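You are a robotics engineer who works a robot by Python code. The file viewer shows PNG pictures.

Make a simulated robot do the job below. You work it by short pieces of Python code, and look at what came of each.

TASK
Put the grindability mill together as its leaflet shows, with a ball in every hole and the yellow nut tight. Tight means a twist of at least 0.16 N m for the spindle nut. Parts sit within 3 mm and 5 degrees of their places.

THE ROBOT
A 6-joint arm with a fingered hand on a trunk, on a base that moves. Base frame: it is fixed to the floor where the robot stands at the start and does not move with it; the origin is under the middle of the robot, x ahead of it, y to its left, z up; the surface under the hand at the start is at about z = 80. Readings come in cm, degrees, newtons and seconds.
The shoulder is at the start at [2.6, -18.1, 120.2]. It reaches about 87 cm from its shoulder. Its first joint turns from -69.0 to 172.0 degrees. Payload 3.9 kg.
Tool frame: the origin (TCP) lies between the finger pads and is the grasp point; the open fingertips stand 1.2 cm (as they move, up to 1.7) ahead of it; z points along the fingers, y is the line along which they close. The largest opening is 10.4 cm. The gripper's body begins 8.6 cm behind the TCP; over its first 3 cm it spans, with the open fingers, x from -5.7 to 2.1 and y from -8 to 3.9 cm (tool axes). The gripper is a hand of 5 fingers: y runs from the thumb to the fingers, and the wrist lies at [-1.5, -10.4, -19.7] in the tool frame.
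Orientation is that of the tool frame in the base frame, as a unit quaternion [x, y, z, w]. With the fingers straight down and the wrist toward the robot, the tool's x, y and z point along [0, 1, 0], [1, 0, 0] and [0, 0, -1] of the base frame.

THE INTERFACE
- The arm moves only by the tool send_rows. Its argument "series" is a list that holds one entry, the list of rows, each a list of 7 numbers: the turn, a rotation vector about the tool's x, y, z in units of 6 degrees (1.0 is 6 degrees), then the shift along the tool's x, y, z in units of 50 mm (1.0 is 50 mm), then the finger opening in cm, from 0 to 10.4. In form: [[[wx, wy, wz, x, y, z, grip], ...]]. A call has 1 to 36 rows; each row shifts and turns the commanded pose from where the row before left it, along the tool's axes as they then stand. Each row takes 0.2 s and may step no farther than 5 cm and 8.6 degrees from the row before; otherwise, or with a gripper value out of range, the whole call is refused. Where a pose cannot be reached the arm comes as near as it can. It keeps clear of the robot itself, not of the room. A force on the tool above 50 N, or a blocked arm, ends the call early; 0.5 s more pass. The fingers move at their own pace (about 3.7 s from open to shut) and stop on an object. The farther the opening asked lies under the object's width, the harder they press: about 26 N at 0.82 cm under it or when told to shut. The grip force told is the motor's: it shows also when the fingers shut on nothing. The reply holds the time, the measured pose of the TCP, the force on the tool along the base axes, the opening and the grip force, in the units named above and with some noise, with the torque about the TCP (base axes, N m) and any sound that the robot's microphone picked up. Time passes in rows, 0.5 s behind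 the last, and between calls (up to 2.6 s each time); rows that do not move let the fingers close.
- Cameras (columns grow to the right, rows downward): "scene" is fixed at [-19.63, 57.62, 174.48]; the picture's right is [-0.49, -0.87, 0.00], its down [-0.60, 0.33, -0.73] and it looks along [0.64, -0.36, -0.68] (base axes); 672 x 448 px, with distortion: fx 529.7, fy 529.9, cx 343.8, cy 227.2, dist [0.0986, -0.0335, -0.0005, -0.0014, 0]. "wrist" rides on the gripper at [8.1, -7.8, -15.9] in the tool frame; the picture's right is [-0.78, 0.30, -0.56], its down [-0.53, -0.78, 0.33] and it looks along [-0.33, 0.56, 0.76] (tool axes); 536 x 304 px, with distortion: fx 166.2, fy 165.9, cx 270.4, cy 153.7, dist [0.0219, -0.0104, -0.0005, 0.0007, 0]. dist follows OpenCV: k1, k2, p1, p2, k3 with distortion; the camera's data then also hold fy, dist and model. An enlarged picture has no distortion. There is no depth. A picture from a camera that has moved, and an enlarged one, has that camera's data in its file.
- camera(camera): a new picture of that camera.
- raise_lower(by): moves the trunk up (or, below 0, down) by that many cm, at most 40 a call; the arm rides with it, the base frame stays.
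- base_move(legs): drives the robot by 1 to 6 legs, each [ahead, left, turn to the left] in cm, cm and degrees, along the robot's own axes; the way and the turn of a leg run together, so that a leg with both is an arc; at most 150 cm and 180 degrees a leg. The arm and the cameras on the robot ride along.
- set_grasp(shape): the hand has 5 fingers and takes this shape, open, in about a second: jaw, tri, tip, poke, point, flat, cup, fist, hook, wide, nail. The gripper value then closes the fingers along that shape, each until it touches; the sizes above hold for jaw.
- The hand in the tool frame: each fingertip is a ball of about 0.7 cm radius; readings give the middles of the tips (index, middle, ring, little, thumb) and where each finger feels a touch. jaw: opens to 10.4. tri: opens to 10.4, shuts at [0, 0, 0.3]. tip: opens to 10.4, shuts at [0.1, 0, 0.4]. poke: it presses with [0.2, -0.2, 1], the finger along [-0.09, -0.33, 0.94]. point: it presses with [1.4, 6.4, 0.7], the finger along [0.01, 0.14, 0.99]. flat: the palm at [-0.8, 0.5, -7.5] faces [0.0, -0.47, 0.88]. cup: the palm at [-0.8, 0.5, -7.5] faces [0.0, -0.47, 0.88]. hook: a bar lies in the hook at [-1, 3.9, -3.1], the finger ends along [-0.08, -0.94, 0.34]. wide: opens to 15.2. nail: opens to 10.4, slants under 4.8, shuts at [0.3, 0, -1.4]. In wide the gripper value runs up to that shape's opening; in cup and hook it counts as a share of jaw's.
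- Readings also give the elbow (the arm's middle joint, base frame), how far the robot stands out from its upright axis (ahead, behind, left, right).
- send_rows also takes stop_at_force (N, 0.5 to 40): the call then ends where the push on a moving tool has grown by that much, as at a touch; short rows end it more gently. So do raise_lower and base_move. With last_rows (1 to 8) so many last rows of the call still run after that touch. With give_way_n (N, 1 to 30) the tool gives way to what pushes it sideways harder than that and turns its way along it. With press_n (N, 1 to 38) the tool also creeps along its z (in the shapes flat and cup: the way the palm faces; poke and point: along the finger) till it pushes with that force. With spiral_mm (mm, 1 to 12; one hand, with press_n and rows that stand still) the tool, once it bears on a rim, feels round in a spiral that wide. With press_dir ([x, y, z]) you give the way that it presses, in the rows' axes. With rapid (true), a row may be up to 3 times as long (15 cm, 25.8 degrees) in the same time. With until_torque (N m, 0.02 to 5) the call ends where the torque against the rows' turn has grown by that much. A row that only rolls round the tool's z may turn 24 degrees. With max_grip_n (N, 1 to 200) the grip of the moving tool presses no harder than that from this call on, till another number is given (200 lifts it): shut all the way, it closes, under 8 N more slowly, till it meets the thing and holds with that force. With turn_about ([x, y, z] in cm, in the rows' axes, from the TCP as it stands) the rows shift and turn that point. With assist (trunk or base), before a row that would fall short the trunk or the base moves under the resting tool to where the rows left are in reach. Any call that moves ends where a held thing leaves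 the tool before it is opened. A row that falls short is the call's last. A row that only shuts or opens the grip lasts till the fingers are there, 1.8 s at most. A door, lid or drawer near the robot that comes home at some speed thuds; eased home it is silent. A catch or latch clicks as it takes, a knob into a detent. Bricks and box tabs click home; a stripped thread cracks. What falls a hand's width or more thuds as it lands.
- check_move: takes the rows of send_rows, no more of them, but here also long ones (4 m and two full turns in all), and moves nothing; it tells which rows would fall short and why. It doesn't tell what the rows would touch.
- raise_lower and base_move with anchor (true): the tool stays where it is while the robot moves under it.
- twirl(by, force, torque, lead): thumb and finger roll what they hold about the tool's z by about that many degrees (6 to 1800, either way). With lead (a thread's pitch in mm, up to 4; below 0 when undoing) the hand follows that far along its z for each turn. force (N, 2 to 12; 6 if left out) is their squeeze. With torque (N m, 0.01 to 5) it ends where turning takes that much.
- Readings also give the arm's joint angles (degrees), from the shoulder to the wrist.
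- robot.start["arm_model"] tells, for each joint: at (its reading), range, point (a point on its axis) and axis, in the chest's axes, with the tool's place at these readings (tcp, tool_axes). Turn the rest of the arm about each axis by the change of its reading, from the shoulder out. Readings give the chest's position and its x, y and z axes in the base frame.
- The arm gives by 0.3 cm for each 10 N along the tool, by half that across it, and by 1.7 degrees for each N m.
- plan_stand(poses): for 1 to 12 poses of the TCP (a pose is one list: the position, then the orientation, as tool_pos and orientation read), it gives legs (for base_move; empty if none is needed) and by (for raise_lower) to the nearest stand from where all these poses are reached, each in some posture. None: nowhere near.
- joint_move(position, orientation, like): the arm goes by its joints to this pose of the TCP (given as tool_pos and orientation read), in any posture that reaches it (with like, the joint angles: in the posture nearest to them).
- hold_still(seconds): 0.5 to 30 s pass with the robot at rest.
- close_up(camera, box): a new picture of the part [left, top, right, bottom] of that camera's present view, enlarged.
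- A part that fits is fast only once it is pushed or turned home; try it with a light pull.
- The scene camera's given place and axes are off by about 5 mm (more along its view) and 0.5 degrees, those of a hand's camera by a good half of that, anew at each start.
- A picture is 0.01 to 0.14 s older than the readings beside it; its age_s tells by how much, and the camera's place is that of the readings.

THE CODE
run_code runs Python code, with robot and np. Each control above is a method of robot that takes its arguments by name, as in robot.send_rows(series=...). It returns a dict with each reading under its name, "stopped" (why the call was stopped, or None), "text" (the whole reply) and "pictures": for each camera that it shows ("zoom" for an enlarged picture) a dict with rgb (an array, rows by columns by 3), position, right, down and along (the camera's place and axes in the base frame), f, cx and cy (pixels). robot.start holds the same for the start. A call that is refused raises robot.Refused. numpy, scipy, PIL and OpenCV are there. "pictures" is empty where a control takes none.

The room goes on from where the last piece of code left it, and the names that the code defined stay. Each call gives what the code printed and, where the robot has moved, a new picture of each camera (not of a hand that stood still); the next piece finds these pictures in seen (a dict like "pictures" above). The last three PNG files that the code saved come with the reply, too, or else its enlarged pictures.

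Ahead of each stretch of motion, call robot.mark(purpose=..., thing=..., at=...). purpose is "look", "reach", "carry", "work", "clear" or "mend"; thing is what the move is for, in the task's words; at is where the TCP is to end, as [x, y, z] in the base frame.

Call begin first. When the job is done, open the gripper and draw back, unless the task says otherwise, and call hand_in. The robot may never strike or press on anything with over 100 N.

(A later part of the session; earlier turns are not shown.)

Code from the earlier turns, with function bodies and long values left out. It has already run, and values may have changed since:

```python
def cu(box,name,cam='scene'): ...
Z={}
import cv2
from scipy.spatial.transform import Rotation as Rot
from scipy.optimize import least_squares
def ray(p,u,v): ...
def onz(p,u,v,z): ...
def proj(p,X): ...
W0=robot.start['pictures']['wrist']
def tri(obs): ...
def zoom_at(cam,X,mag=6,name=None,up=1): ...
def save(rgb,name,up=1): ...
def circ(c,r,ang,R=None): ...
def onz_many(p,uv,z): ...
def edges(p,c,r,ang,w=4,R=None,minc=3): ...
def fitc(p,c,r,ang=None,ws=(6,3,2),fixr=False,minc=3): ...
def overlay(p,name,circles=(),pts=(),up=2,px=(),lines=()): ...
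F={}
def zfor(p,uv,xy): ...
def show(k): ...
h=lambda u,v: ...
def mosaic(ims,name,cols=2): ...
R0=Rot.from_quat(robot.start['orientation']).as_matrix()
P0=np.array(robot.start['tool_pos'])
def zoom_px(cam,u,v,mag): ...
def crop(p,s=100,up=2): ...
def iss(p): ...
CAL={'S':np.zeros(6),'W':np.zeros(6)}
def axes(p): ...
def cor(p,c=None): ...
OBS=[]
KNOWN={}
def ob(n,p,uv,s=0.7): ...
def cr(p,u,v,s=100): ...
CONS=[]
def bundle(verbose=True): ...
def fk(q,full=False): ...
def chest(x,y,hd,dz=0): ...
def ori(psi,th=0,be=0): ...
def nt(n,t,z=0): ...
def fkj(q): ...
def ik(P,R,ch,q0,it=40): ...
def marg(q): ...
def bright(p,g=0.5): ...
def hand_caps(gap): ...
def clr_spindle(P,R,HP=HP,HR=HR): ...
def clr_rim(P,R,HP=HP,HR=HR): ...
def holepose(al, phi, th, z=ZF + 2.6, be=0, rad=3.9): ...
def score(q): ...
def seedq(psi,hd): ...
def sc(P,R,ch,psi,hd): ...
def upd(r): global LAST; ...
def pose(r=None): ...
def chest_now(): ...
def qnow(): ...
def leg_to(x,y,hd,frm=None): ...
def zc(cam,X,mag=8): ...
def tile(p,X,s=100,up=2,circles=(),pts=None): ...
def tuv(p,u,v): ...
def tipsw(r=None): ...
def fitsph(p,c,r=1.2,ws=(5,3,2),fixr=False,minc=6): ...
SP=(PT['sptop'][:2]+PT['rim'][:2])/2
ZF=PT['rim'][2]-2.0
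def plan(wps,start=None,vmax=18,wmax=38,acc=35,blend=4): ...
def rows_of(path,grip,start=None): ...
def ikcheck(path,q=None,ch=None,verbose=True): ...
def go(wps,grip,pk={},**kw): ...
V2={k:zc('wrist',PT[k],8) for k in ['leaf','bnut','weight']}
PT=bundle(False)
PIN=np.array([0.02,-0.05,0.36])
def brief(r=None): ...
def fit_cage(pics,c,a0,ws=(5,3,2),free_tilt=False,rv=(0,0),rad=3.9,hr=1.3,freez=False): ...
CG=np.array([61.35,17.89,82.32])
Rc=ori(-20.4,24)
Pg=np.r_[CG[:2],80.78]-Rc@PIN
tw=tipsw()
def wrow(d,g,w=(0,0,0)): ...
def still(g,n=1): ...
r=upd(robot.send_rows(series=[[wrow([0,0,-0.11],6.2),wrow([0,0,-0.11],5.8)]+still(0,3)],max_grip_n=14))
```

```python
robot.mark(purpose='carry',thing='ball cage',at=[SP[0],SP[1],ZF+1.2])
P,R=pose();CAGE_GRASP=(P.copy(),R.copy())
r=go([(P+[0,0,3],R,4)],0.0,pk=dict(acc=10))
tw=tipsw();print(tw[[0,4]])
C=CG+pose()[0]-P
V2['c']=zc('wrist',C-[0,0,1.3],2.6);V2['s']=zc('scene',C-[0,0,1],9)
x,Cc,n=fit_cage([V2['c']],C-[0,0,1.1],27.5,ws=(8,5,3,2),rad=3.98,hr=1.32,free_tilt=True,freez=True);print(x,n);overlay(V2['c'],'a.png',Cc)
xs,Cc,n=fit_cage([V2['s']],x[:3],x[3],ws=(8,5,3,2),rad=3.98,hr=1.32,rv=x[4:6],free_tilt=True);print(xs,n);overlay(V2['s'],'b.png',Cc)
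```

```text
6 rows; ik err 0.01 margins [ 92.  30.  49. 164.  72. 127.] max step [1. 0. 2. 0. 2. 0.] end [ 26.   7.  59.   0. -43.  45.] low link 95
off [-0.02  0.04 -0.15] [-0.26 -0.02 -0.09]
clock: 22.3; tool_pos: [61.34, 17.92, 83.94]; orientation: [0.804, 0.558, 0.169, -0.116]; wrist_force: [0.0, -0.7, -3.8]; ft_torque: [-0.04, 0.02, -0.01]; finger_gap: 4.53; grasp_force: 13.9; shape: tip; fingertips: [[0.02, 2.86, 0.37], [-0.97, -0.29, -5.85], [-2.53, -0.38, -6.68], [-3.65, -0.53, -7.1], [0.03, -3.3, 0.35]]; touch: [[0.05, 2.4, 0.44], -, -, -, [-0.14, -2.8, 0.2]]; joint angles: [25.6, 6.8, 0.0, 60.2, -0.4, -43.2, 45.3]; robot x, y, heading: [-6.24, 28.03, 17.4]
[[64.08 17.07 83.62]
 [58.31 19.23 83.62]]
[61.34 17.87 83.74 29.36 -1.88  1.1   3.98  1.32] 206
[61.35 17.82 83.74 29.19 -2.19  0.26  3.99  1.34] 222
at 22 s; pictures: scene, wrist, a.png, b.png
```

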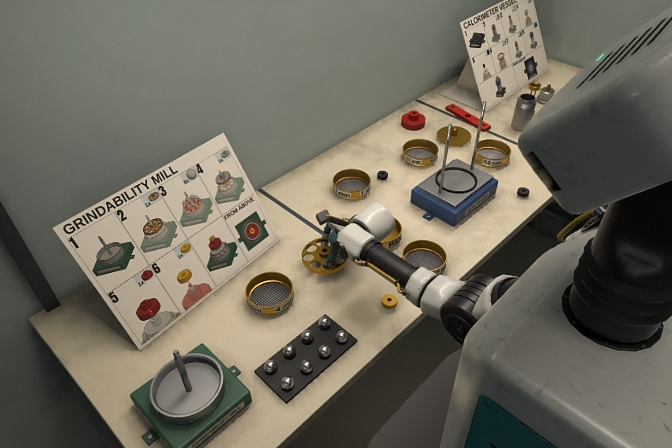

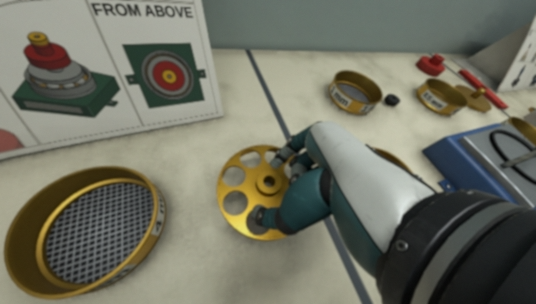

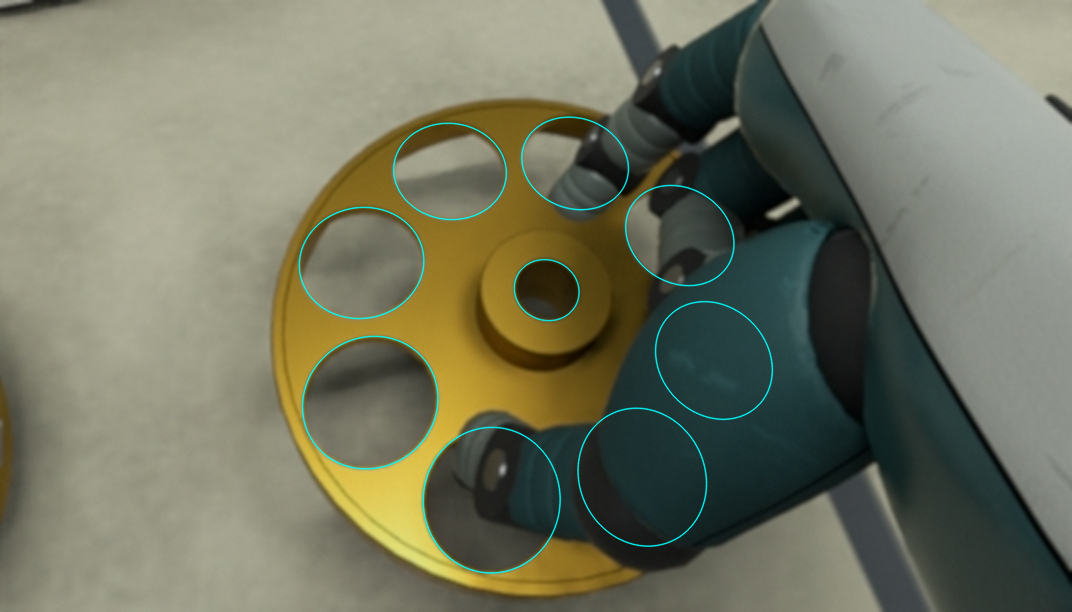

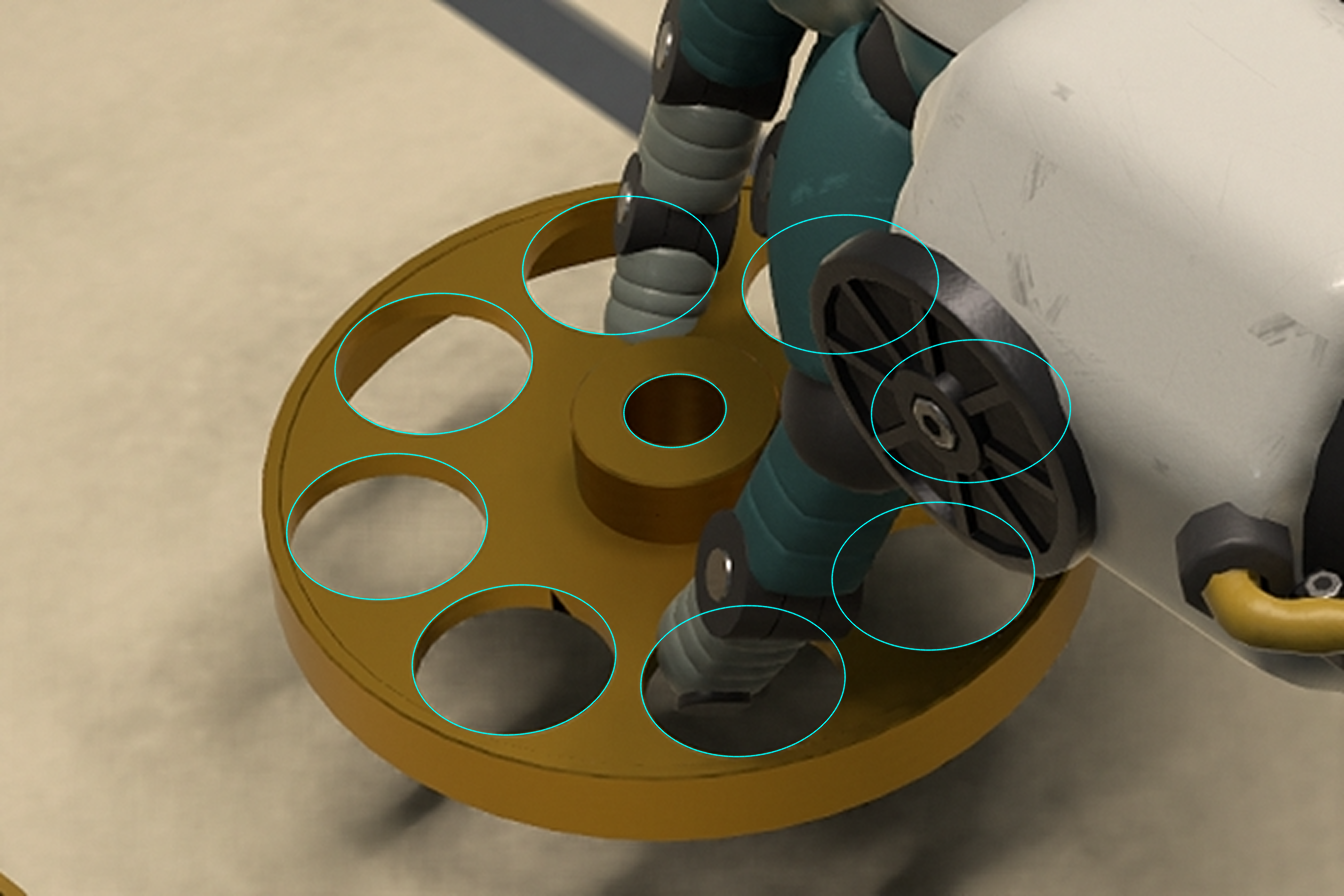

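```python
def inhand(x):
    P,R=pose();Rk=Rot.from_rotvec(np.radians([x[4],x[5],0])).as_matrix()@Rot.from_euler('z',x[3],degrees=True).as_matrix()
    return R.T@(x[:3]-P),R.T@Rk
IH=inhand(x);print(IH[0],IH[1][:,2])
SP=(PT['sptop'][:2]+PT['rim'][:2])/2;ZT=PT['sptop'][2];ZF=PT['rim'][2]-2.0
def basec():
    c,A=chest_now();hd=np.degrees(np.arctan2(A[1,0],A[0,0]));return c[:2]-Rot.from_euler('z',hd,degrees=True).as_matrix()[:2,:2]@[-2.6,-0.05],hd
def chest_at(x,y,hd,dz=0):
    c,A=chest_now();b,h0=basec();Rz=Rot.from_euler('z',hd-h0,degrees=True).as_matrix()
    return np.r_[x,y,dz]+Rz@(c-np.r_[b,0]),Rz@A
b,h0=basec();print(b,h0)
for hd in (54,57,60):
    ch=chest_at(*b,hd);print('hd',hd)
    for psi in (15,25,35,45):
        print('  cage',psi,[np.round(sc(np.r_[SP,z],ori(psi,24),ch,psi,hd)[1]).tolist() for z in (100.5,86)])
    S=[]
    for al in range(0,360,15):
        best=(-99,)
        for phi,th in [(-30,15),(-15,15),(0,15),(15,15),(30,15),(150,-38),(165,-38),(180,-38),(-165,-38),(-150,-38)]:
            P_,R_,psi=holepose(al,phi,th,z=ZF+2.7,rad=4.0)
            if abs(psi-hd-20)>110: continue
            best=max(best,(round(sc(P_,R_,ch,psi,hd)[0]),phi,round(psi)))
        S.append((al,)+best)
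    print(S)
```

```text
[-0.13  0.02  0.17] [ 0.44  0.01 -0.9 ]
[-6.36 27.49] 17.229948804041207
hd 54
  cage 15 [[13.0, -4.0, 111.0, -11.0, -81.0, 44.0], [5.0, -3.0, 92.0, -12.0, -55.0, 49.0]]
  cage 25 [[13.0, 1.0, 112.0, 0.0, -82.0, 37.0], [6.0, 1.0, 93.0, 0.0, -56.0, 37.0]]
  cage 35 [[13.0, 7.0, 112.0, 12.0, -83.0, 31.0], [7.0, 5.0, 93.0, 12.0, -57.0, 26.0]]
  cage 45 [[15.0, 12.0, 111.0, 24.0, -83.0, 25.0], [9.0, 8.0, 91.0, 23.0, -60.0, 15.0]]
[(0, 52, 0, 90), (15, 52, -30, 75), (30, 49, -30, 90), (45, 34, -30, 105), (60, 2, -30, 120), (75, 6, -150, 15), (90, 9, -150, 30), (105, 9, 180, 15), (120, 7, 165, 15), (135, 6, 150, 15), (150, 10, -150, 90), (165, 19, -150, 105), (180, 23, -150, 120), (195, 23, -150, 135), (210, 28, -150, 150), (225, 36, -150, 165), (240, 37, -165, 165), (255, 38, 180, 165), (270, 40, 165, 165), (285, 43, 150, 165), (300, 34, 30, 60), (315, 43, 30, 75), (330, 52, 30, 90), (345, 53, 15, 90)]
hd 57
  cage 15 [[11.0, 0.0, 114.0, -9.0, -82.0, 48.0], [3.0, 0.0, 94.0, -11.0, -55.0, 53.0]]
  cage 25 [[10.0, 6.0, 115.0, 3.0, -82.0, 42.0], [4.0, 4.0, 95.0, 1.0, -55.0, 41.0]]
  cage 35 [[11.0, 12.0, 115.0, 15.0, -82.0, 36.0], [4.0, 8.0, 95.0, 13.0, -56.0, 30.0]]
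  cage 45 [[11.0, 17.0, 113.0, 26.0, -81.0, 30.0], [6.0, 12.0, 94.0, 25.0, -58.0, 18.0]]
[(0, 55, 0, 90), (15, 54, -15, 90), (30, 53, -30, 90), (45, 40, -30, 105), (60, 20, -30, 120), (75, 13, -150, 15), (90, 13, -165, 15), (105, 12, 180, 15), (120, 11, 165, 15), (135, 10, 150, 15), (150, 14, -150, 90), (165, 24, -150, 105), (180, 23, -165, 105), (195, 22, 180, 105), (210, 26, -150, 150), (225, 34, -150, 165), (240, 34, -165, 165), (255, 36, 180, 165), (270, 38, 165, 165), (285, 41, 150, 165), (300, 32, 30, 60), (315, 40, 30, 75), (330, 51, 30, 90), (345, 54, 15, 90)]
hd 60
  cage 15 [[8.0, 5.0, 116.0, -7.0, -83.0, 52.0], [1.0, 4.0, 96.0, -11.0, -56.0, 57.0]]
  cage 25 [[7.0, 11.0, 117.0, 5.0, -82.0, 47.0], [1.0, 8.0, 97.0, 1.0, -55.0, 46.0]]
  cage 35 [[7.0, 18.0, 117.0, 17.0, -80.0, 42.0], [2.0, 12.0, 97.0, 14.0, -55.0, 34.0]]
  cage 45 [[8.0, 24.0, 116.0, 29.0, -78.0, 35.0], [3.0, 16.0, 96.0, 26.0, -56.0, 23.0]]
[(0, 53, 0, 90), (15, 55, -15, 90), (30, 56, -30, 90), (45, 44, -30, 105), (60, 29, -30, 120), (75, 18, -150, 15), (90, 17, -165, 15), (105, 15, 180, 15), (120, 14, 165, 15), (135, 14, -150, 75), (150, 19, -150, 90), (165, 23, -150, 105), (180, 22, -165, 105), (195, 21, 165, 90), (210, 24, -150, 150), (225, 31, -150, 165), (240, 38, -150, 180), (255, 38, -165, 180), (270, 37, 180, 180), (285, 38, 150, 165), (300, 34, 150, 180), (315, 37, 30, 75), (330, 48, 30, 90), (345, 51, 15, 90)]
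at 22 s; pictures: none, as the robot has not moved
```

```python
turn=59-h0
def rot2(a): a=np.radians(a);return np.array([[np.cos(a),-np.sin(a)],[np.sin(a),np.cos(a)]])
pre=np.r_[b+rot2(-turn)@(SP+[3.5,0]-b),101.5];print(pre)
P,R=pose()
r=go([(P+[0,0,5],R),(pre,R)],0.0,pk=dict(vmax=12,acc=14))
def cage_now(name=None):
    global IH
    P,R=pose();c=P+R@IH[0];Rk=R@IH[1];a=np.degrees(np.arctan2(Rk[1,0],Rk[0,0]));n=Rk[:,2]
    p=zc('wrist',c,2.6);x,Cc,n=fit_cage([p],c,a,ws=(8,5,3,2),rad=3.98,hr=1.32,rv=np.degrees([-n[1],n[0]]),free_tilt=True,freez=True)
    IH=inhand(x);print('cage',x,n,'in hand',IH[0],np.round(IH[1][:,2],3).tolist())
    if name: overlay(p,name,Cc)
    return x,p
IH0=IH;x,p=cage_now()
if r['stopped'] is None and np.linalg.norm(IH[0]-IH0[0])<0.15:
    r=upd(robot.base_move(legs=[[0,0,float(turn)]]));brief();x,p=cage_now('a.png')
```

```text
[ 51.21  15.11 101.5 ]
14 rows; ik err 0.01 margins [ 78.  30.  31. 159.  33. 123.] max step [2. 1. 7. 1. 5. 1.] end [ 12.  14. 113.   5. -82.  49.] low link 98
off [ 0.02 -0.26 -0.02] [0. 0. 0.]
clock: 25.6; tool_pos: [51.23, 14.85, 101.48]; orientation: [0.804, 0.558, 0.169, -0.116]; wrist_force: [0.0, 0.4, -3.5]; ft_torque: [-0.03, 0.0, 0.01]; finger_gap: 4.53; grasp_force: 13.9; shape: tip; fingertips: [[0.02, 2.86, 0.37], [-0.97, -0.29, -5.85], [-2.53, -0.38, -6.68], [-3.65, -0.53, -7.1], [0.06, -3.25, 0.34]]; touch: [[0.06, 2.43, 0.38], -, -, -, [0.0, -2.67, 0.21]]; joint angles: [11.7, 14.1, 0.0, 113.3, 5.4, -82.4, 49.6]; robot x, y, heading: [-6.24, 28.03, 17.4]
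cage [ 51.2   14.89 101.51  27.82  -1.67   2.2    3.98   1.32] 191 in hand [ 0.04 -0.04 -0.02] [0.438, 0.028, -0.898]
at 26 s; pictures: scene, wrist, 121_zoom.png
```

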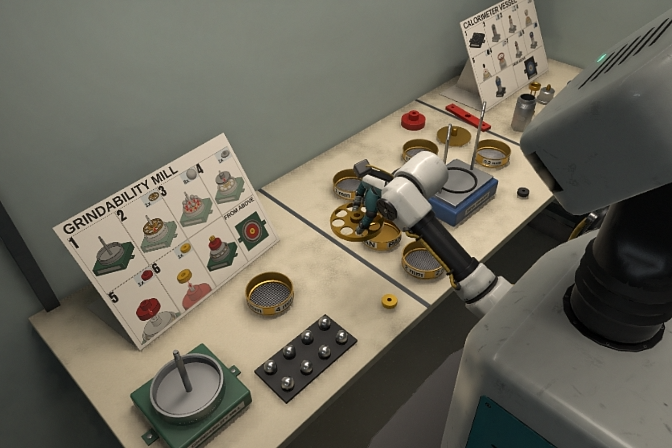

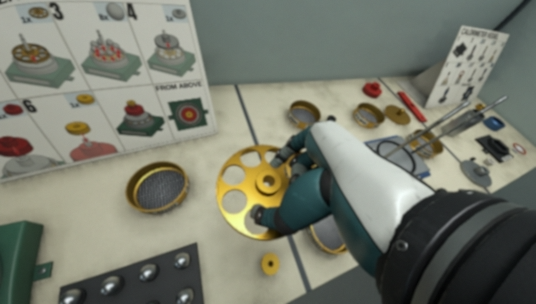

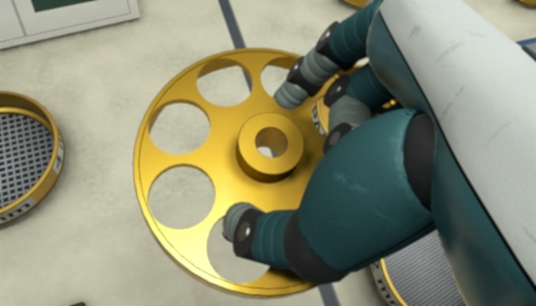

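```python
def warp_to(a,b):
    s=b['f']/a['f'];M=np.array([[s,0,b['cx']-s*a['cx']],[0,s,b['cy']-s*a['cy']]])
    return cv2.warpAffine(a['rgb'].astype(np.uint8),M,b['rgb'].shape[1::-1],flags=cv2.INTER_CUBIC)
w=warp_to(V2['c'],p);yl=lambda im:np.clip((im[...,0].astype(float)-im[...,2])/(im[...,0].astype(float)+im[...,2]+20)*400,0,255)
save(np.stack([yl(w),yl(p['rgb']),yl(p['rgb'])],-1),'a.png',2)
V3={k:zc('wrist',PT[k],8) for k in ['leaf','nut','weight','ring','mlug']}
mosaic([tile(V3[k],PT[k]) for k in V3],'b.png',3)
P,R=pose();print(R.T@(p['_raw']['position']-P),R0.T@(W0['position']-P0))
```

```text
Traceback (most recent call last):
  File "code36", line 7, in <module>
    V3={k:zc('wrist',PT[k],8) for k in ['leaf','nut','weight','ring','mlug']}
                     ~~^^^
KeyError: 'weight'
at 26 s; pictures: a.png
```

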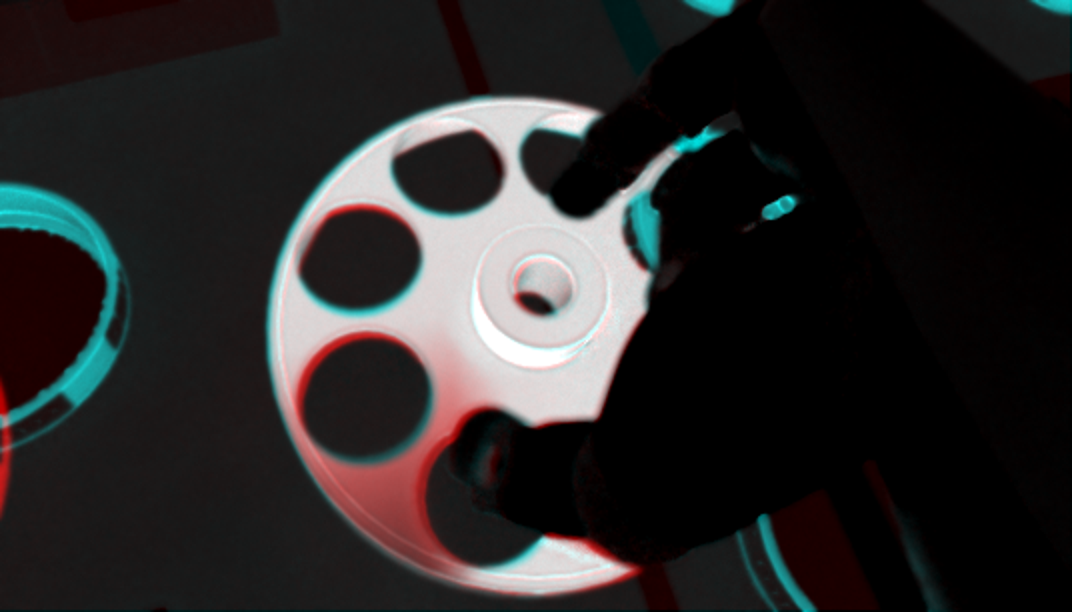

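```python
WG=onz(cor(Z['weight']),*F['w_hole']['uv'],84.2);T_={**PT,'weight':WG}
V3={k:zc('wrist',T_[k],8) for k in ['leaf','nut','weight','ring','mlug']}
mosaic([tile(V3[k],T_[k]) for k in V3],'b.png',3)
r=upd(robot.base_move(legs=[[0,0,float(turn)]]));brief();x,p=cage_now('a.png')
V4={'s':zc('scene',np.r_[SP+[1.5,0],98.5],5)}
xs,Cc,n=fit_cage([V4['s']],x[:3],x[3],ws=(8,5,3,2),rad=3.98,hr=1.32,rv=x[4:6],free_tilt=True);print(xs,n);overlay(V4['s'],'c.png',Cc,[np.r_[SP,ZT]])
```

```text
clock: 27.8; tool_pos: [45.36, 56.24, 101.42]; orientation: [0.555, 0.807, 0.116, -0.168]; wrist_force: [-0.8, 0.4, -3.3]; ft_torque: [-0.02, -0.03, -0.01]; finger_gap: 4.5; grasp_force: 13.9; shape: tip; fingertips: [[0.02, 2.86, 0.37], [-0.97, -0.29, -5.85], [-2.53, -0.38, -6.68], [-3.65, -0.53, -7.1], [0.03, -3.18, 0.28]]; touch: [[-0.03, 2.54, 0.48], -, -, -, [0.02, -2.72, 0.29]]; joint angles: [11.7, 14.1, 0.0, 113.3, 5.4, -82.4, 49.5]; robot x, y, heading: [-6.47, 27.58, 58.7]
cage [ 45.29  56.33 101.34  69.62  -2.38   0.03   3.98   1.33] 197 in hand [ 0.07 -0.03  0.12] [0.435, 0.016, -0.9]
[ 45.28  56.2  101.34  69.49  -1.88  -0.74   3.99   1.33] 229
at 28 s; pictures: scene, wrist, b.png, a.png, c.png
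```

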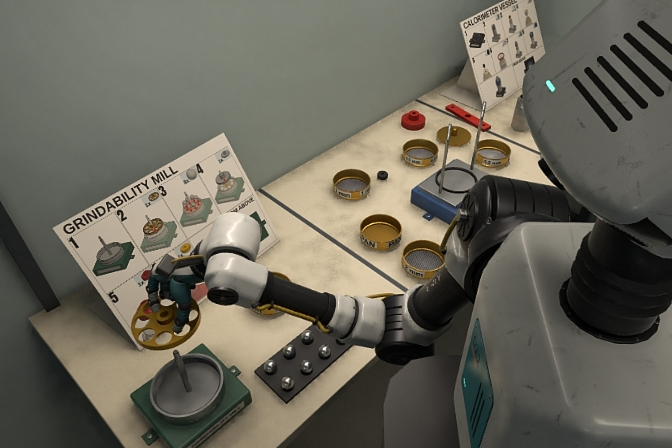

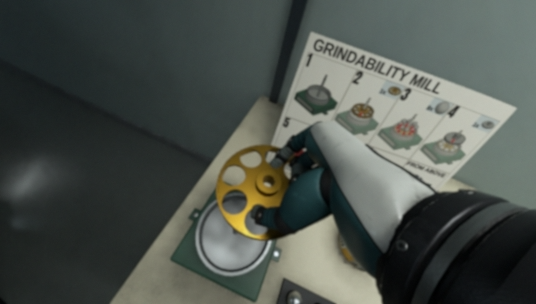

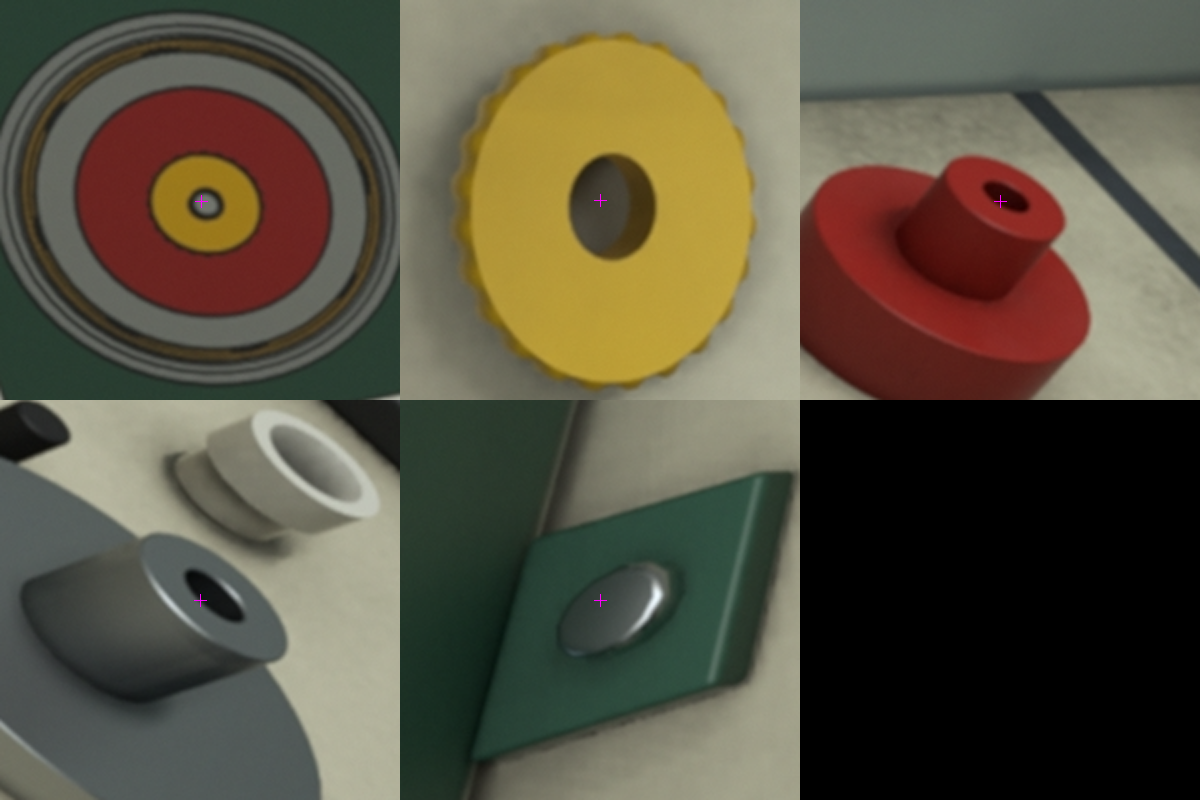

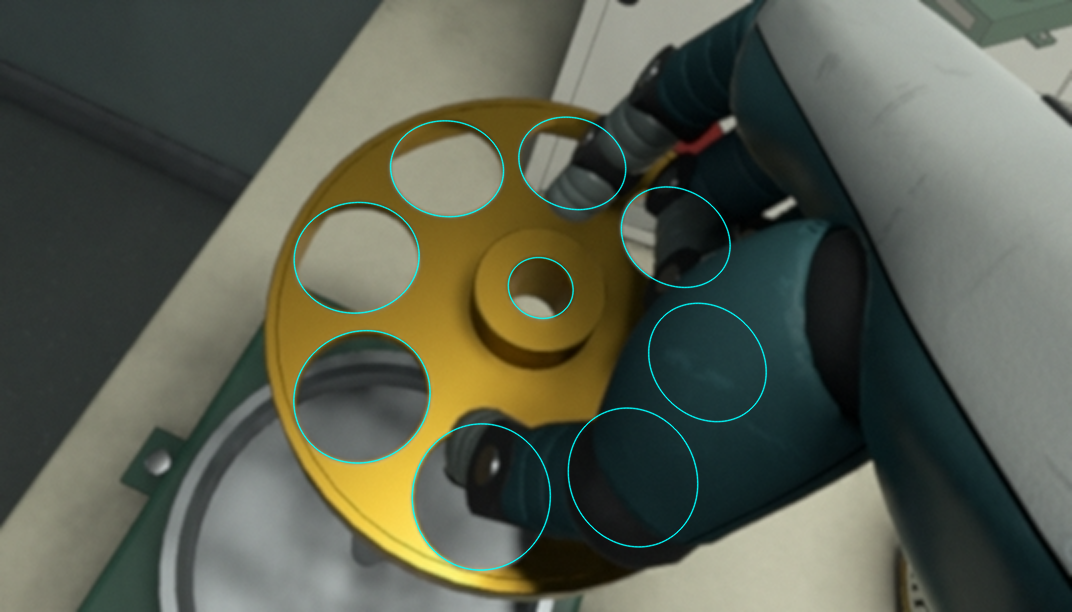

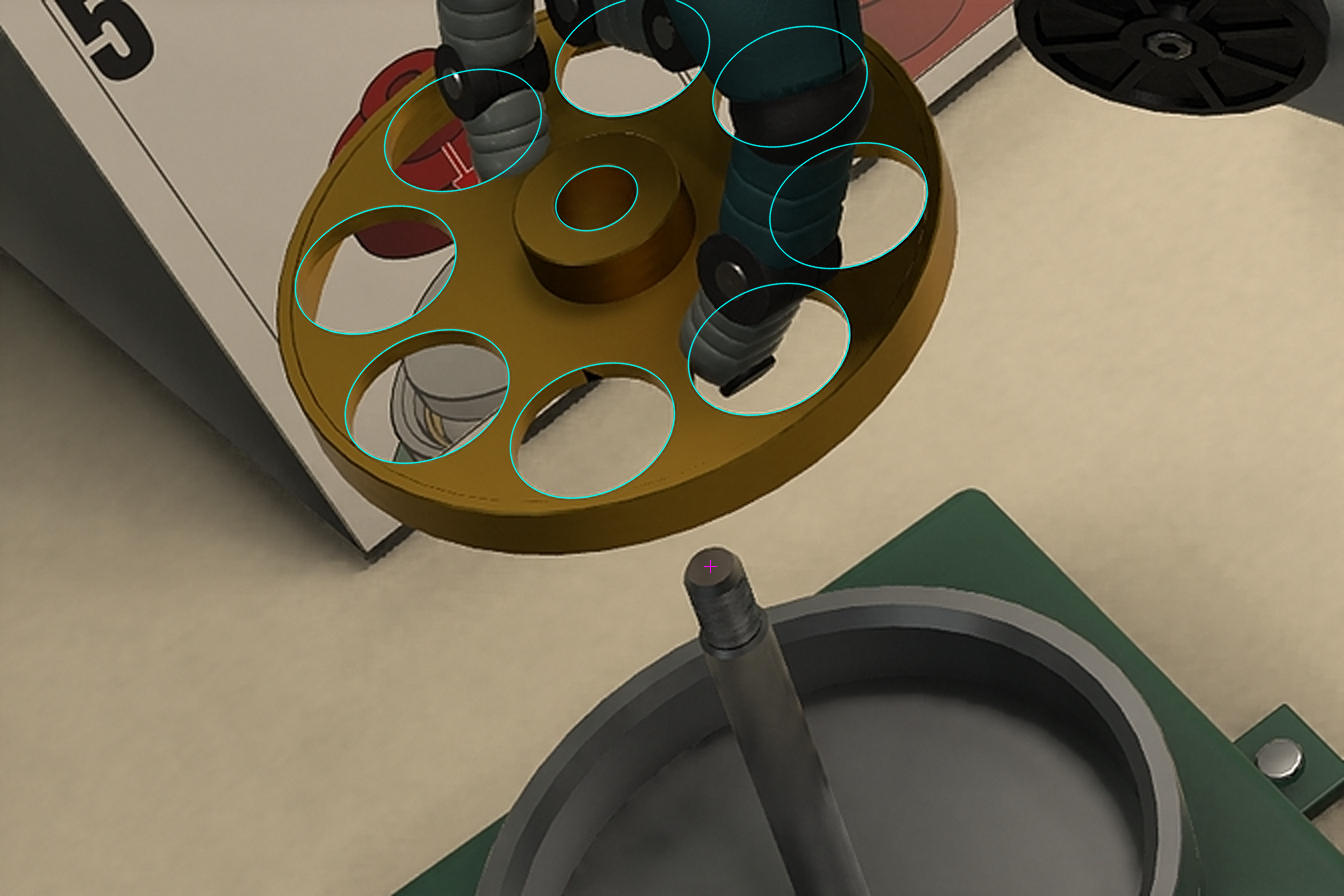

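```python
import inspect
POSE_SD=[.07,.07,.07,.07,.07,.07]
def bundle(verbose=True):
    names=sorted({o[0] for o in OBS});keys=sorted({tuple(o[1]['position']) for o in OBS if not iss(o[1])})
    X0=[KNOWN[n][0] if n in KNOWN else tri([(cor(p),*uv) for m,p,uv,s in OBS if m==n])[0] for n in names]
    x0=np.r_[CAL['S'],CAL['W'],np.zeros(6*len(keys)),np.ravel(X0)];o0=12+6*len(keys)
    A=np.array([axes(o[1]) for o in OBS]);O=np.array([o[1]['position'] for o in OBS]);J=np.array([-1 if iss(o[1]) else keys.index(tuple(o[1]['position'])) for o in OBS])
    I=np.array([names.index(o[0]) for o in OBS]);Fo=np.array([o[1]['f'] for o in OBS]);UV=np.array([o[2]-[o[1]['cx'],o[1]['cy']] for o in OBS]);SG=np.array([o[3] for o in OBS])
    def fun(x,det=False):
        XX=x[o0:].reshape(-1,3);X=dict(zip(names,XX));C=np.r_[x[6:12]+x[12:o0].reshape(-1,6),[x[:6]]][J]
        c=Rot.from_rotvec(np.radians(C[:,:3])).inv().apply(np.einsum('nji,nj->ni',A,XX[I]-O)-C[:,3:])
        e=Fo[:,None]*c[:,:2]/c[:,2:]-UV
        if det: return X,e
        r=[(e/SG[:,None]).ravel(),x[:6]/[.35,.35,.35,.35,.35,.6],x[6:12]/[.2,.2,.2,.2,.2,.3],x[12:o0]/np.tile(POSE_SD,len(keys))]
        for n,(v,s) in KNOWN.items(): r.append((X[n]-v)/0.12)
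        for c in CONS: r.append(np.atleast_1d(c(X)))
        return np.concatenate(r)
    s=least_squares(fun,x0,loss='soft_l1',f_scale=2);X,e=fun(s.x,True)
    CAL['S']=s.x[:6].copy();CAL['W']=s.x[6:12].copy();sd=np.sqrt(np.diag(np.linalg.inv(s.jac.T@s.jac)))
    CAL['pose']={k:s.x[12+6*j:18+6*j] for j,k in enumerate(keys)}
    if verbose:
        print('S',CAL['S'],sd[:6]);print('W',CAL['W'],sd[6:12],'cost',s.cost)
        for j,k in enumerate(keys): print('pose',j,np.array(k),s.x[12+6*j:18+6*j])
        for i,n in enumerate(names):
            if verbose is True or n in verbose: print(n,X[n],sd[o0+3*i:o0+3*i+3],' '.join('%d%s'%(J[k],np.round(e[k],1)) for k in range(len(OBS)) if I[k]==i))
    return X
ob('leaf',V3['leaf'],tuv(V3['leaf'],205.5,203.5),.6);ob('nut',V3['nut'],tuv(V3['nut'],612,206),.6)
ob('weight',V3['weight'],tuv(V3['weight'],1005,197),.7);ob('weight',Z['weight'],F['w_hole']['uv'],.5)
ob('ring',V3['ring'],tuv(V3['ring'],215,595),.8);ob('mlug',V3['mlug'],tuv(V3['mlug'],611,611),2)
p=zc('wrist',PT['rim'],3);V4['w']=p
f=fitc(p,PT['rim'],6.45,ang=np.arange(100,290,3.),ws=(3,2,2));print(f['c'],f['r'],f['n']);ob('rim',p,f['uv'],.3)
RIM_R=fitc(cor(Z['sp']),PT['rim'],6.43,ws=(3,2))['r'];print(RIM_R)
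Ck=np.array(x[:3]);ob('c4',p,proj(p,Ck)[0],.3);ob('c4',V4['s'],proj(V4['s'],xs[:3])[0],.4)
PT['mlug2']=onz(cor(Z['base']),169,395,80.72)
for k in ('mlug','mlug2'): V4[k]=zc('wrist',PT[k],8)
V4['Smlug2']=zc('scene',PT['mlug2'],8)
mosaic([tile(V4['mlug'],PT['mlug']),tile(V4['mlug2'],PT['mlug2']),tile(V4['Smlug2'],PT['mlug2'])],'b.png',3)
overlay(p,'a.png',[(f['c'],f['r'])])
PT=bundle(['rim','sptop','c4','nut','weight','ring','mlug','leaf','cage'])
```

```text
[41.31 56.73 86.89] 6.470502795118468 64
6.4429290162456585
S [ 0.44 -0.05  0.22  0.24 -0.17  0.07] [0.08 0.08 0.07 0.16 0.16 0.14]
W [-0.11 -0.15  0.08  0.06 -0.05  0.22] [0.08 0.07 0.07 0.06 0.06 0.1 ] cost 13.513045864966578
pose 0 [ 37.57  54.43 119.19] [-0.01  0.02 -0.01  0.04  0.04 -0.  ]
pose 1 [ 44.15  18.57 119.27] [-0.01 -0.04  0.09 -0.06 -0.01  0.05]
pose 2 [ 44.83  36.56 128.28] [ 0.    0.04  0.01  0.01 -0.03 -0.04]
pose 3 [ 51.47  -6.49 128.42] [ 0.01 -0.02 -0.03  0.04 -0.03  0.01]
pose 4 [ 53.21  17.82 102.87] [-0.   -0.03 -0.04 -0.03  0.04 -0.01]
c4 [ 45.23  56.27 101.35] [0.11 0.07 0.14] 0[0. 0.] -1[-0.  0.]
cage [61.18 17.89 82.32] [0.09 0.06 0.1 ] -1[-0.2 -0.1] 3[0.1 0. ] 2[0.  0.2] 4[-0.1  0.2]
leaf [74.93 30.67 86.  ] [0.1  0.06 0.1 ] -1[-0. -0.] 3[-0.1  0. ] 2[ 0.  -0.1] 4[ 0.1 -0. ] 1[0.  0.1]
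mlug [43.8  47.81 80.72] [0.09 0.07 0.12] -1[0.7 0.2] 2[-0.1 -0.5] 1[-0.7 -1.1]
nut [43.03 11.01 81.73] [0.08 0.06 0.1 ] -1[0. 0.] 3[-0.  0.] 1[-0.  -0.1]
rim [41.24 56.66 86.91] [0.1  0.07 0.12] 2[0. 0.] -1[-0.2  0.1] 0[0. 0.]
ring [ 65.54 -63.77  83.49] [0.13 0.17 0.15] -1[ 0.  -0.1] 3[-0.1 -0. ] 1[-0.   0.2]
sptop [41.24 56.68 96.96] [0.1  0.07 0.11] 2[-0.   0.1] -1[ 0.1 -0.1]
weight [104.12 -37.65  84.08] [0.32 0.27 0.24] 1[-0. -0.] -1[0. 0.]
at 28 s; pictures: b.png, a.png
```

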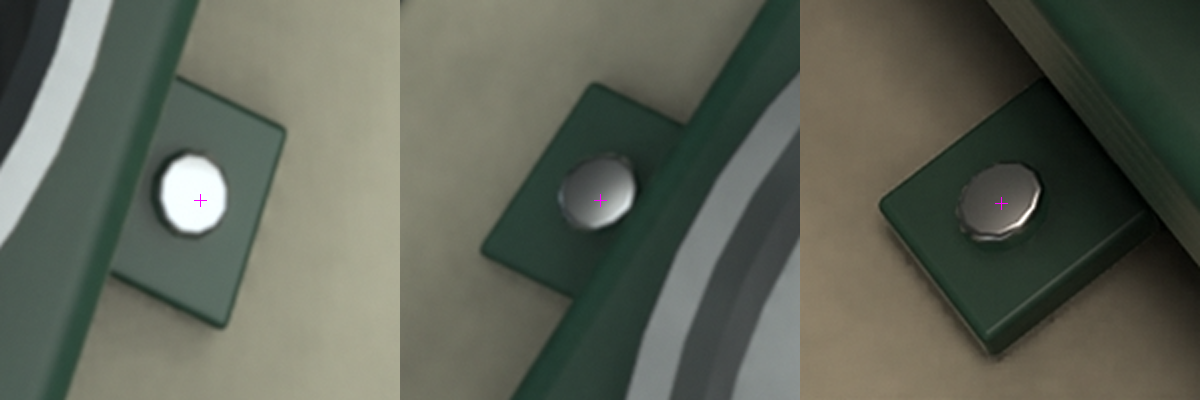

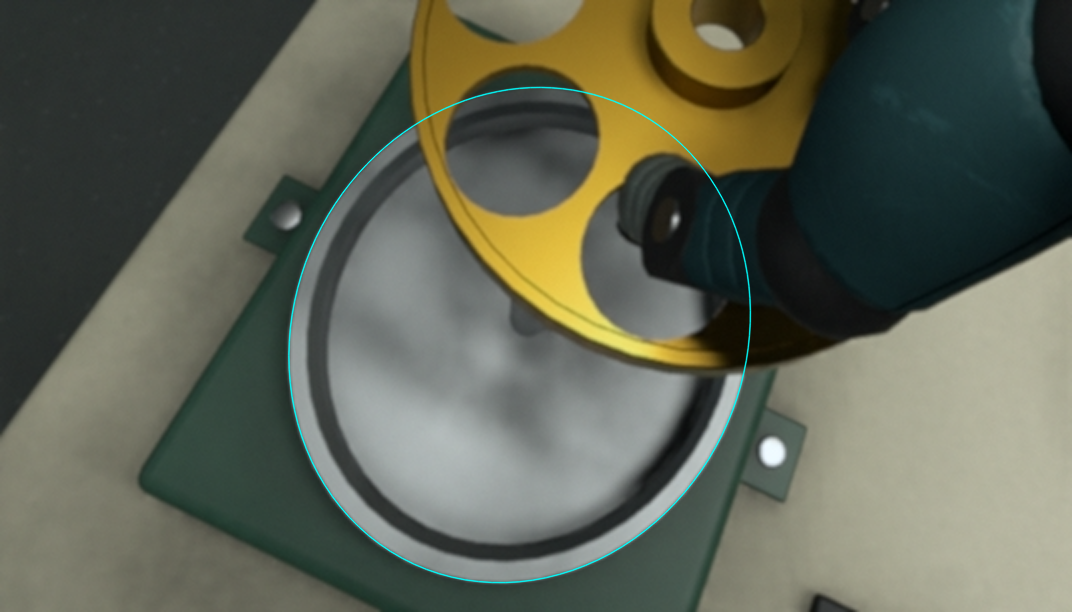

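```python
ob('mlug',V4['mlug'],tuv(V4['mlug'],194,193),.7);ob('mlug2',V4['mlug2'],tuv(V4['mlug2'],597,190),.8);ob('mlug2',V4['Smlug2'],tuv(V4['Smlug2'],999,199),.8)
PT=bundle(['rim','sptop','c4','mlug','mlug2'])
SP=(PT['sptop'][:2]+PT['rim'][:2])/2;ZT=PT['sptop'][2];ZF=PT['rim'][2]-2.0
P,R=pose();Rfix=Rot.from_rotvec(np.radians([2.1,0.35,0])).as_matrix()
tgt=np.r_[SP,ZT+2.0];Pn=tgt+Rfix@(P-PT['c4']);Rn=Rfix@R
r=go([(Pn+[0,0,1.0],Rn),(Pn,Rn)],0.0,pk=dict(vmax=6,acc=12))
def anchor_shift(ang=None):
    """offset of the hand camera's reported place, from the bowl's rim"""
    p=zc('wrist',PT['rim'],2.4);f=fitc(p,PT['rim'],RIM_R,ang=ang,ws=(4,2,2),fixr=True,minc=10);return PT['rim']-f['c'],f,p
def cage_both():
    x,p=cage_now();d,f,pr=anchor_shift();print('shift',d,f['n'])
    ps=zc('scene',x[:3],5);xs,Cc,n=fit_cage([ps],x[:3]+d,x[3],ws=(6,4,3,2),rad=3.98,hr=1.32,rv=x[4:6],free_tilt=True);print('scene',xs,n)
    q=dict(p);q['position']=p['position']+d
    X,res=tri([(q,*proj(p,x[:3])[0]),(ps,*proj(ps,xs[:3])[0])]);print('both',X,res,'to spindle',SP-X[:2])
    overlay(ps,'b.png',Cc,[np.r_[SP,ZT]]);overlay(pr,'a.png',[(f['c'],RIM_R)])
    return X,(x[4:6]+xs[4:6])/2
X,tilt=cage_both()
```

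```text
S [ 0.46 -0.05  0.23  0.25 -0.14  0.07] [0.07 0.07 0.06 0.15 0.15 0.14]
W [-0.1  -0.15  0.09  0.06 -0.05  0.22] [0.08 0.07 0.07 0.06 0.06 0.1 ] cost 14.01142851565172
pose 0 [ 37.57  54.43 119.19] [-0.02  0.01  0.02  0.04  0.04  0.  ]
pose 1 [ 44.15  18.57 119.27] [-0.01 -0.04  0.08 -0.06 -0.02  0.05]
pose 2 [ 44.83  36.56 128.28] [ 0.01  0.05  0.    0.02 -0.03 -0.04]
pose 3 [ 51.47  -6.49 128.42] [ 0.01 -0.01 -0.03  0.04 -0.03  0.01]
pose 4 [ 53.21  17.82 102.87] [ 0.   -0.03 -0.04 -0.03  0.03 -0.01]
c4 [ 45.22  56.27 101.36] [0.11 0.07 0.13] 0[0. 0.] -1[-0.  0.]
mlug [43.81 47.81 80.73] [0.09 0.07 0.12] -1[ 0.7 -0. ] 2[ 0.2 -0.7] 1[-0.8 -1.2] 0[-0.3  0.2]
mlug2 [38.62 65.45 80.73] [0.11 0.09 0.13] 0[-0.1 -0.1] -1[0.1 0. ]
rim [41.24 56.67 86.92] [0.1  0.07 0.11] 2[-0.1  0.1] -1[-0.2  0.1] 0[ 0.2 -0. ]
sptop [41.24 56.68 96.96] [0.1  0.07 0.1 ] 2[-0.   0.1] -1[ 0.1 -0.1]
7 rows; ik err 0.01 margins [ 73.  30.  28. 158.  33. 122.] max step [1. 2. 1. 2. 1. 0.] end [  7.   7. 115.  -0. -78.  48.] low link 102
off [-0.02 -0.07 -0.04] [ 0.07 -0.13  0.07]
clock: 29.4; tool_pos: [41.36, 56.57, 98.98]; orientation: [0.551, 0.804, 0.13, -0.18]; wrist_force: [0.4, 0.7, -3.0]; ft_torque: [0.02, 0.02, -0.01]; finger_gap: 4.5; grasp_force: 14.4; shape: tip; fingertips: [[0.02, 2.86, 0.37], [-0.97, -0.29, -5.85], [-2.53, -0.38, -6.68], [-3.65, -0.53, -7.1], [0.03, -3.18, 0.28]]; touch: [[0.03, 2.45, 0.41], -, -, -, [-0.14, -2.68, 0.36]]; joint angles: [6.5, 6.7, 0.0, 115.8, -0.5, -78.3, 48.2]; robot x, y, heading: [-6.47, 27.58, 58.7]
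cage [41.3  56.61 98.99 69.91  0.15  0.76  3.98  1.32] 201 in hand [ 0.06 -0.04  0.02] [0.426, 0.022, -0.904]
shift [-0.09 -0.08  0.  ] 45
scene [41.21 56.57 98.99 69.82  0.4  -0.45  3.99  1.34] 227
both [41.24 56.55 98.94] [0.01 0.01] to spindle [-0.    0.12]
at 29 s; pictures: scene, wrist, b.png, a.png
```

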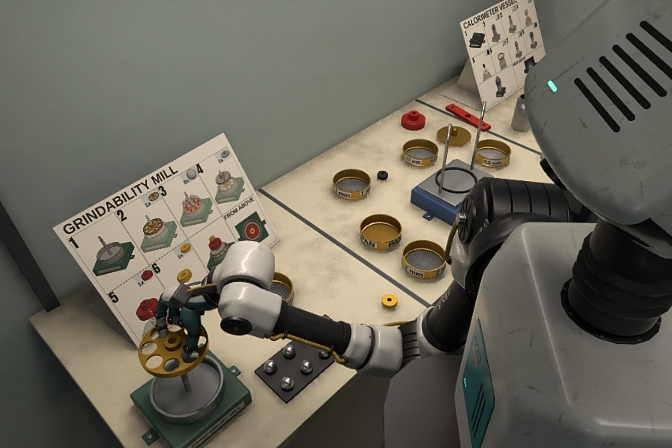

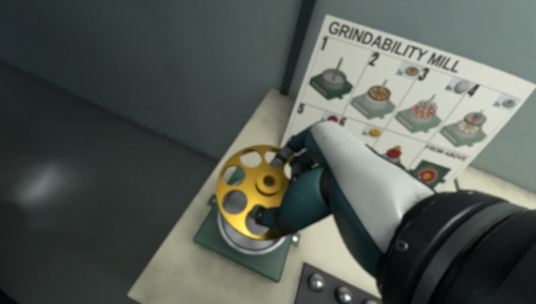

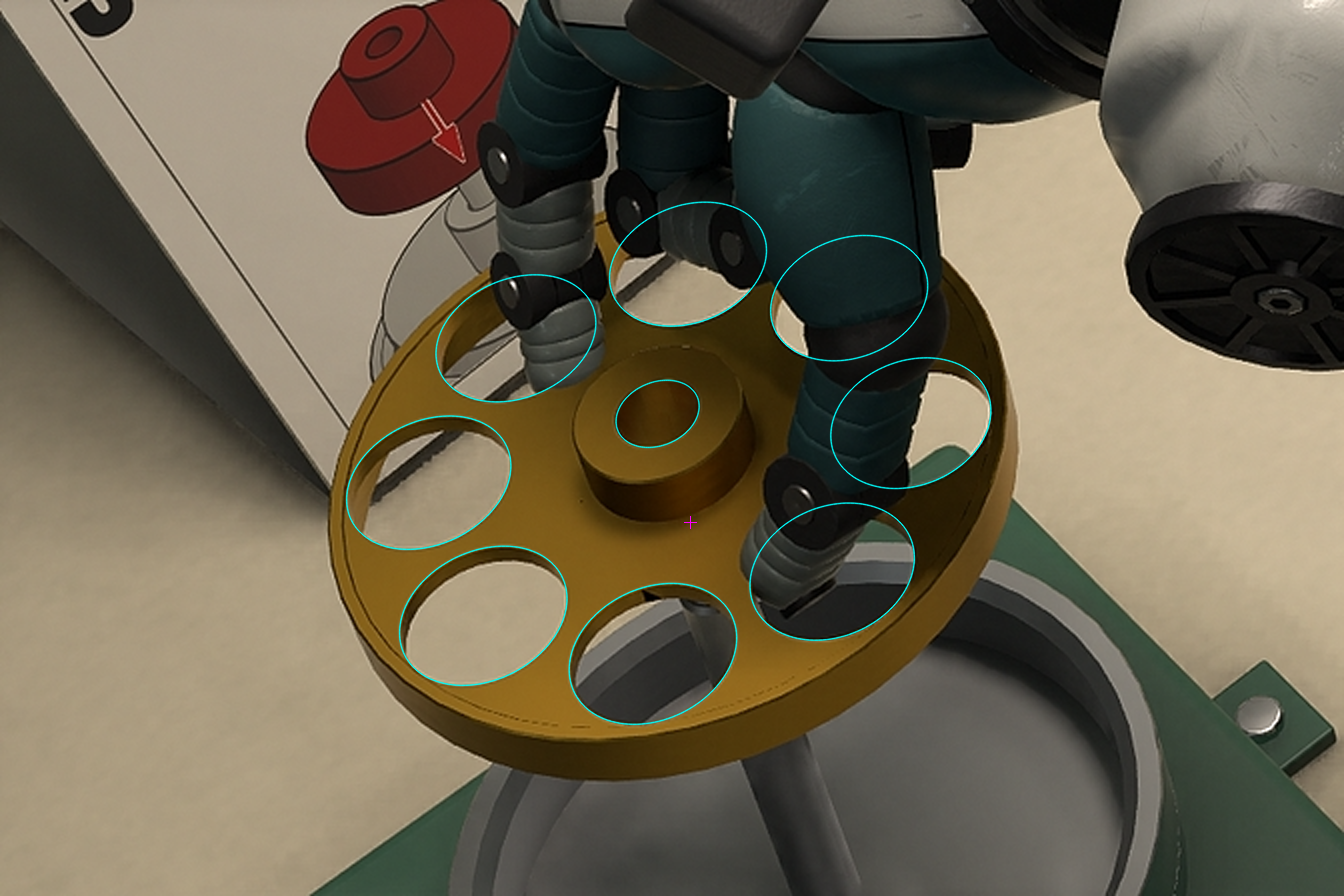

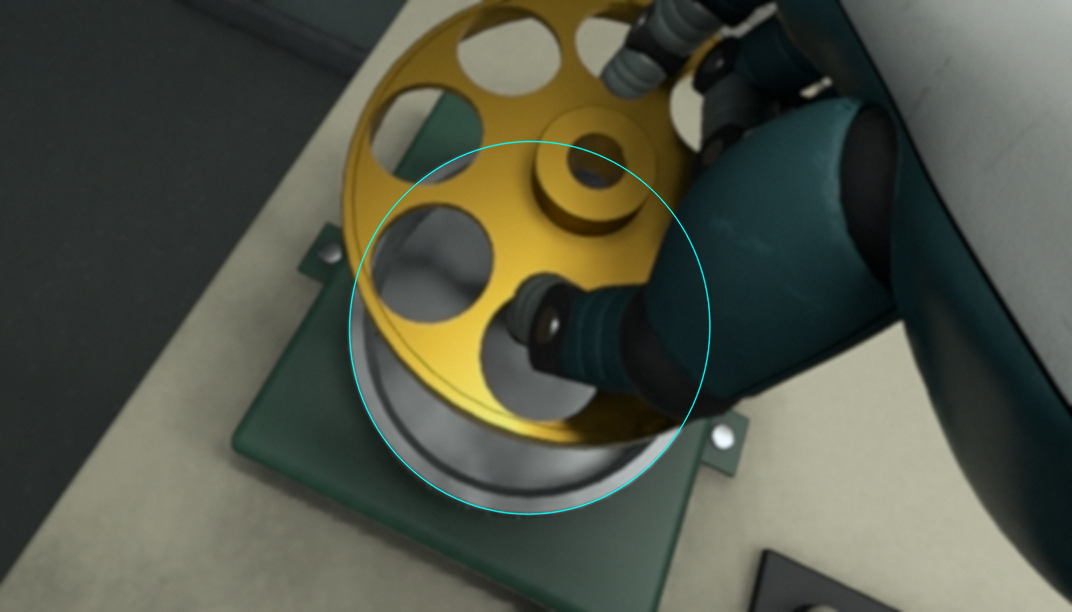

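```python
P,R=pose();d=np.r_[SP-X[:2],0];D=X[2]-(ZF+1.25)
r=go([(P+d-[0,0,0.3],R,1.2),(P+d-[0,0,3.2],R,1.2),(P+d-[0,0,D-0.8],R,2.5)],0.0,pk=dict(acc=12,blend=0.2),stop_at_force=3.5)
if r['stopped'] is None:
    r=upd(robot.send_rows(series=[[wrow([0,0,-0.14],0)]*6+still(0,2)],stop_at_force=3));brief()
X,tilt=cage_both()
```

```text
33 rows; ik err 0.01 margins [ 67.  28.  29. 161.  38. 123.] max step [0. 0. 1. 0. 1. 0.] end [  1.   5.  98.  -3. -55.  49.] low link 100
off [-0.04  0.16  0.1 ] [ 0.09 -0.06 -0.02]
clock: 37.0; tool_pos: [41.32, 56.85, 87.11]; orientation: [0.551, 0.804, 0.131, -0.18]; wrist_force: [-0.7, -2.0, -3.0]; ft_torque: [-0.02, 0.0, -0.04]; finger_gap: 4.52; grasp_force: 14.6; shape: tip; fingertips: [[0.02, 2.86, 0.37], [-0.97, -0.29, -5.85], [-2.53, -0.38, -6.68], [-3.65, -0.53, -7.1], [0.15, -3.21, 0.34]]; touch: [[0.02, 2.57, 0.38], -, -, -, [-0.02, -2.73, 0.32]]; joint angles: [1.2, 4.6, 0.0, 98.3, -2.9, -55.5, 48.8]; robot x, y, heading: [-6.47, 27.58, 58.7]
clock: 38.7; tool_pos: [41.35, 56.67, 86.23]; orientation: [0.551, 0.804, 0.13, -0.18]; wrist_force: [1.1, -1.8, -0.9]; mean force: [0.81, -1.16, -1.15]; ft_torque: [-0.05, -0.01, -0.01]; finger_gap: 4.52; grasp_force: 14.4; shape: tip; fingertips: [[0.02, 2.86, 0.37], [-0.97, -0.29, -5.85], [-2.53, -0.38, -6.68], [-3.65, -0.53, -7.1], [0.15, -3.21, 0.34]]; touch: [[0.06, 2.48, 0.47], -, -, -, [0.03, -2.75, 0.22]]; joint angles: [1.1, 4.5, 0.0, 97.0, -3.1, -54.1, 48.9]; robot x, y, heading: [-6.47, 27.59, 58.7]
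cage [41.2  56.79 86.23 69.87 -0.73  0.57  3.98  1.33] 171 in hand [ 0.15 -0.1   0.07] [0.44, 0.025, -0.897]
shift [-0.03 -0.09  0.  ] 47
scene [41.14 56.71 86.23 69.64 -0.28  0.24  4.    1.34] 189
both [41.23 56.71 86.09] [0. 0.] to spindle [ 0.01 -0.04]
at 39 s; pictures: scene, wrist, b.png, a.png
```

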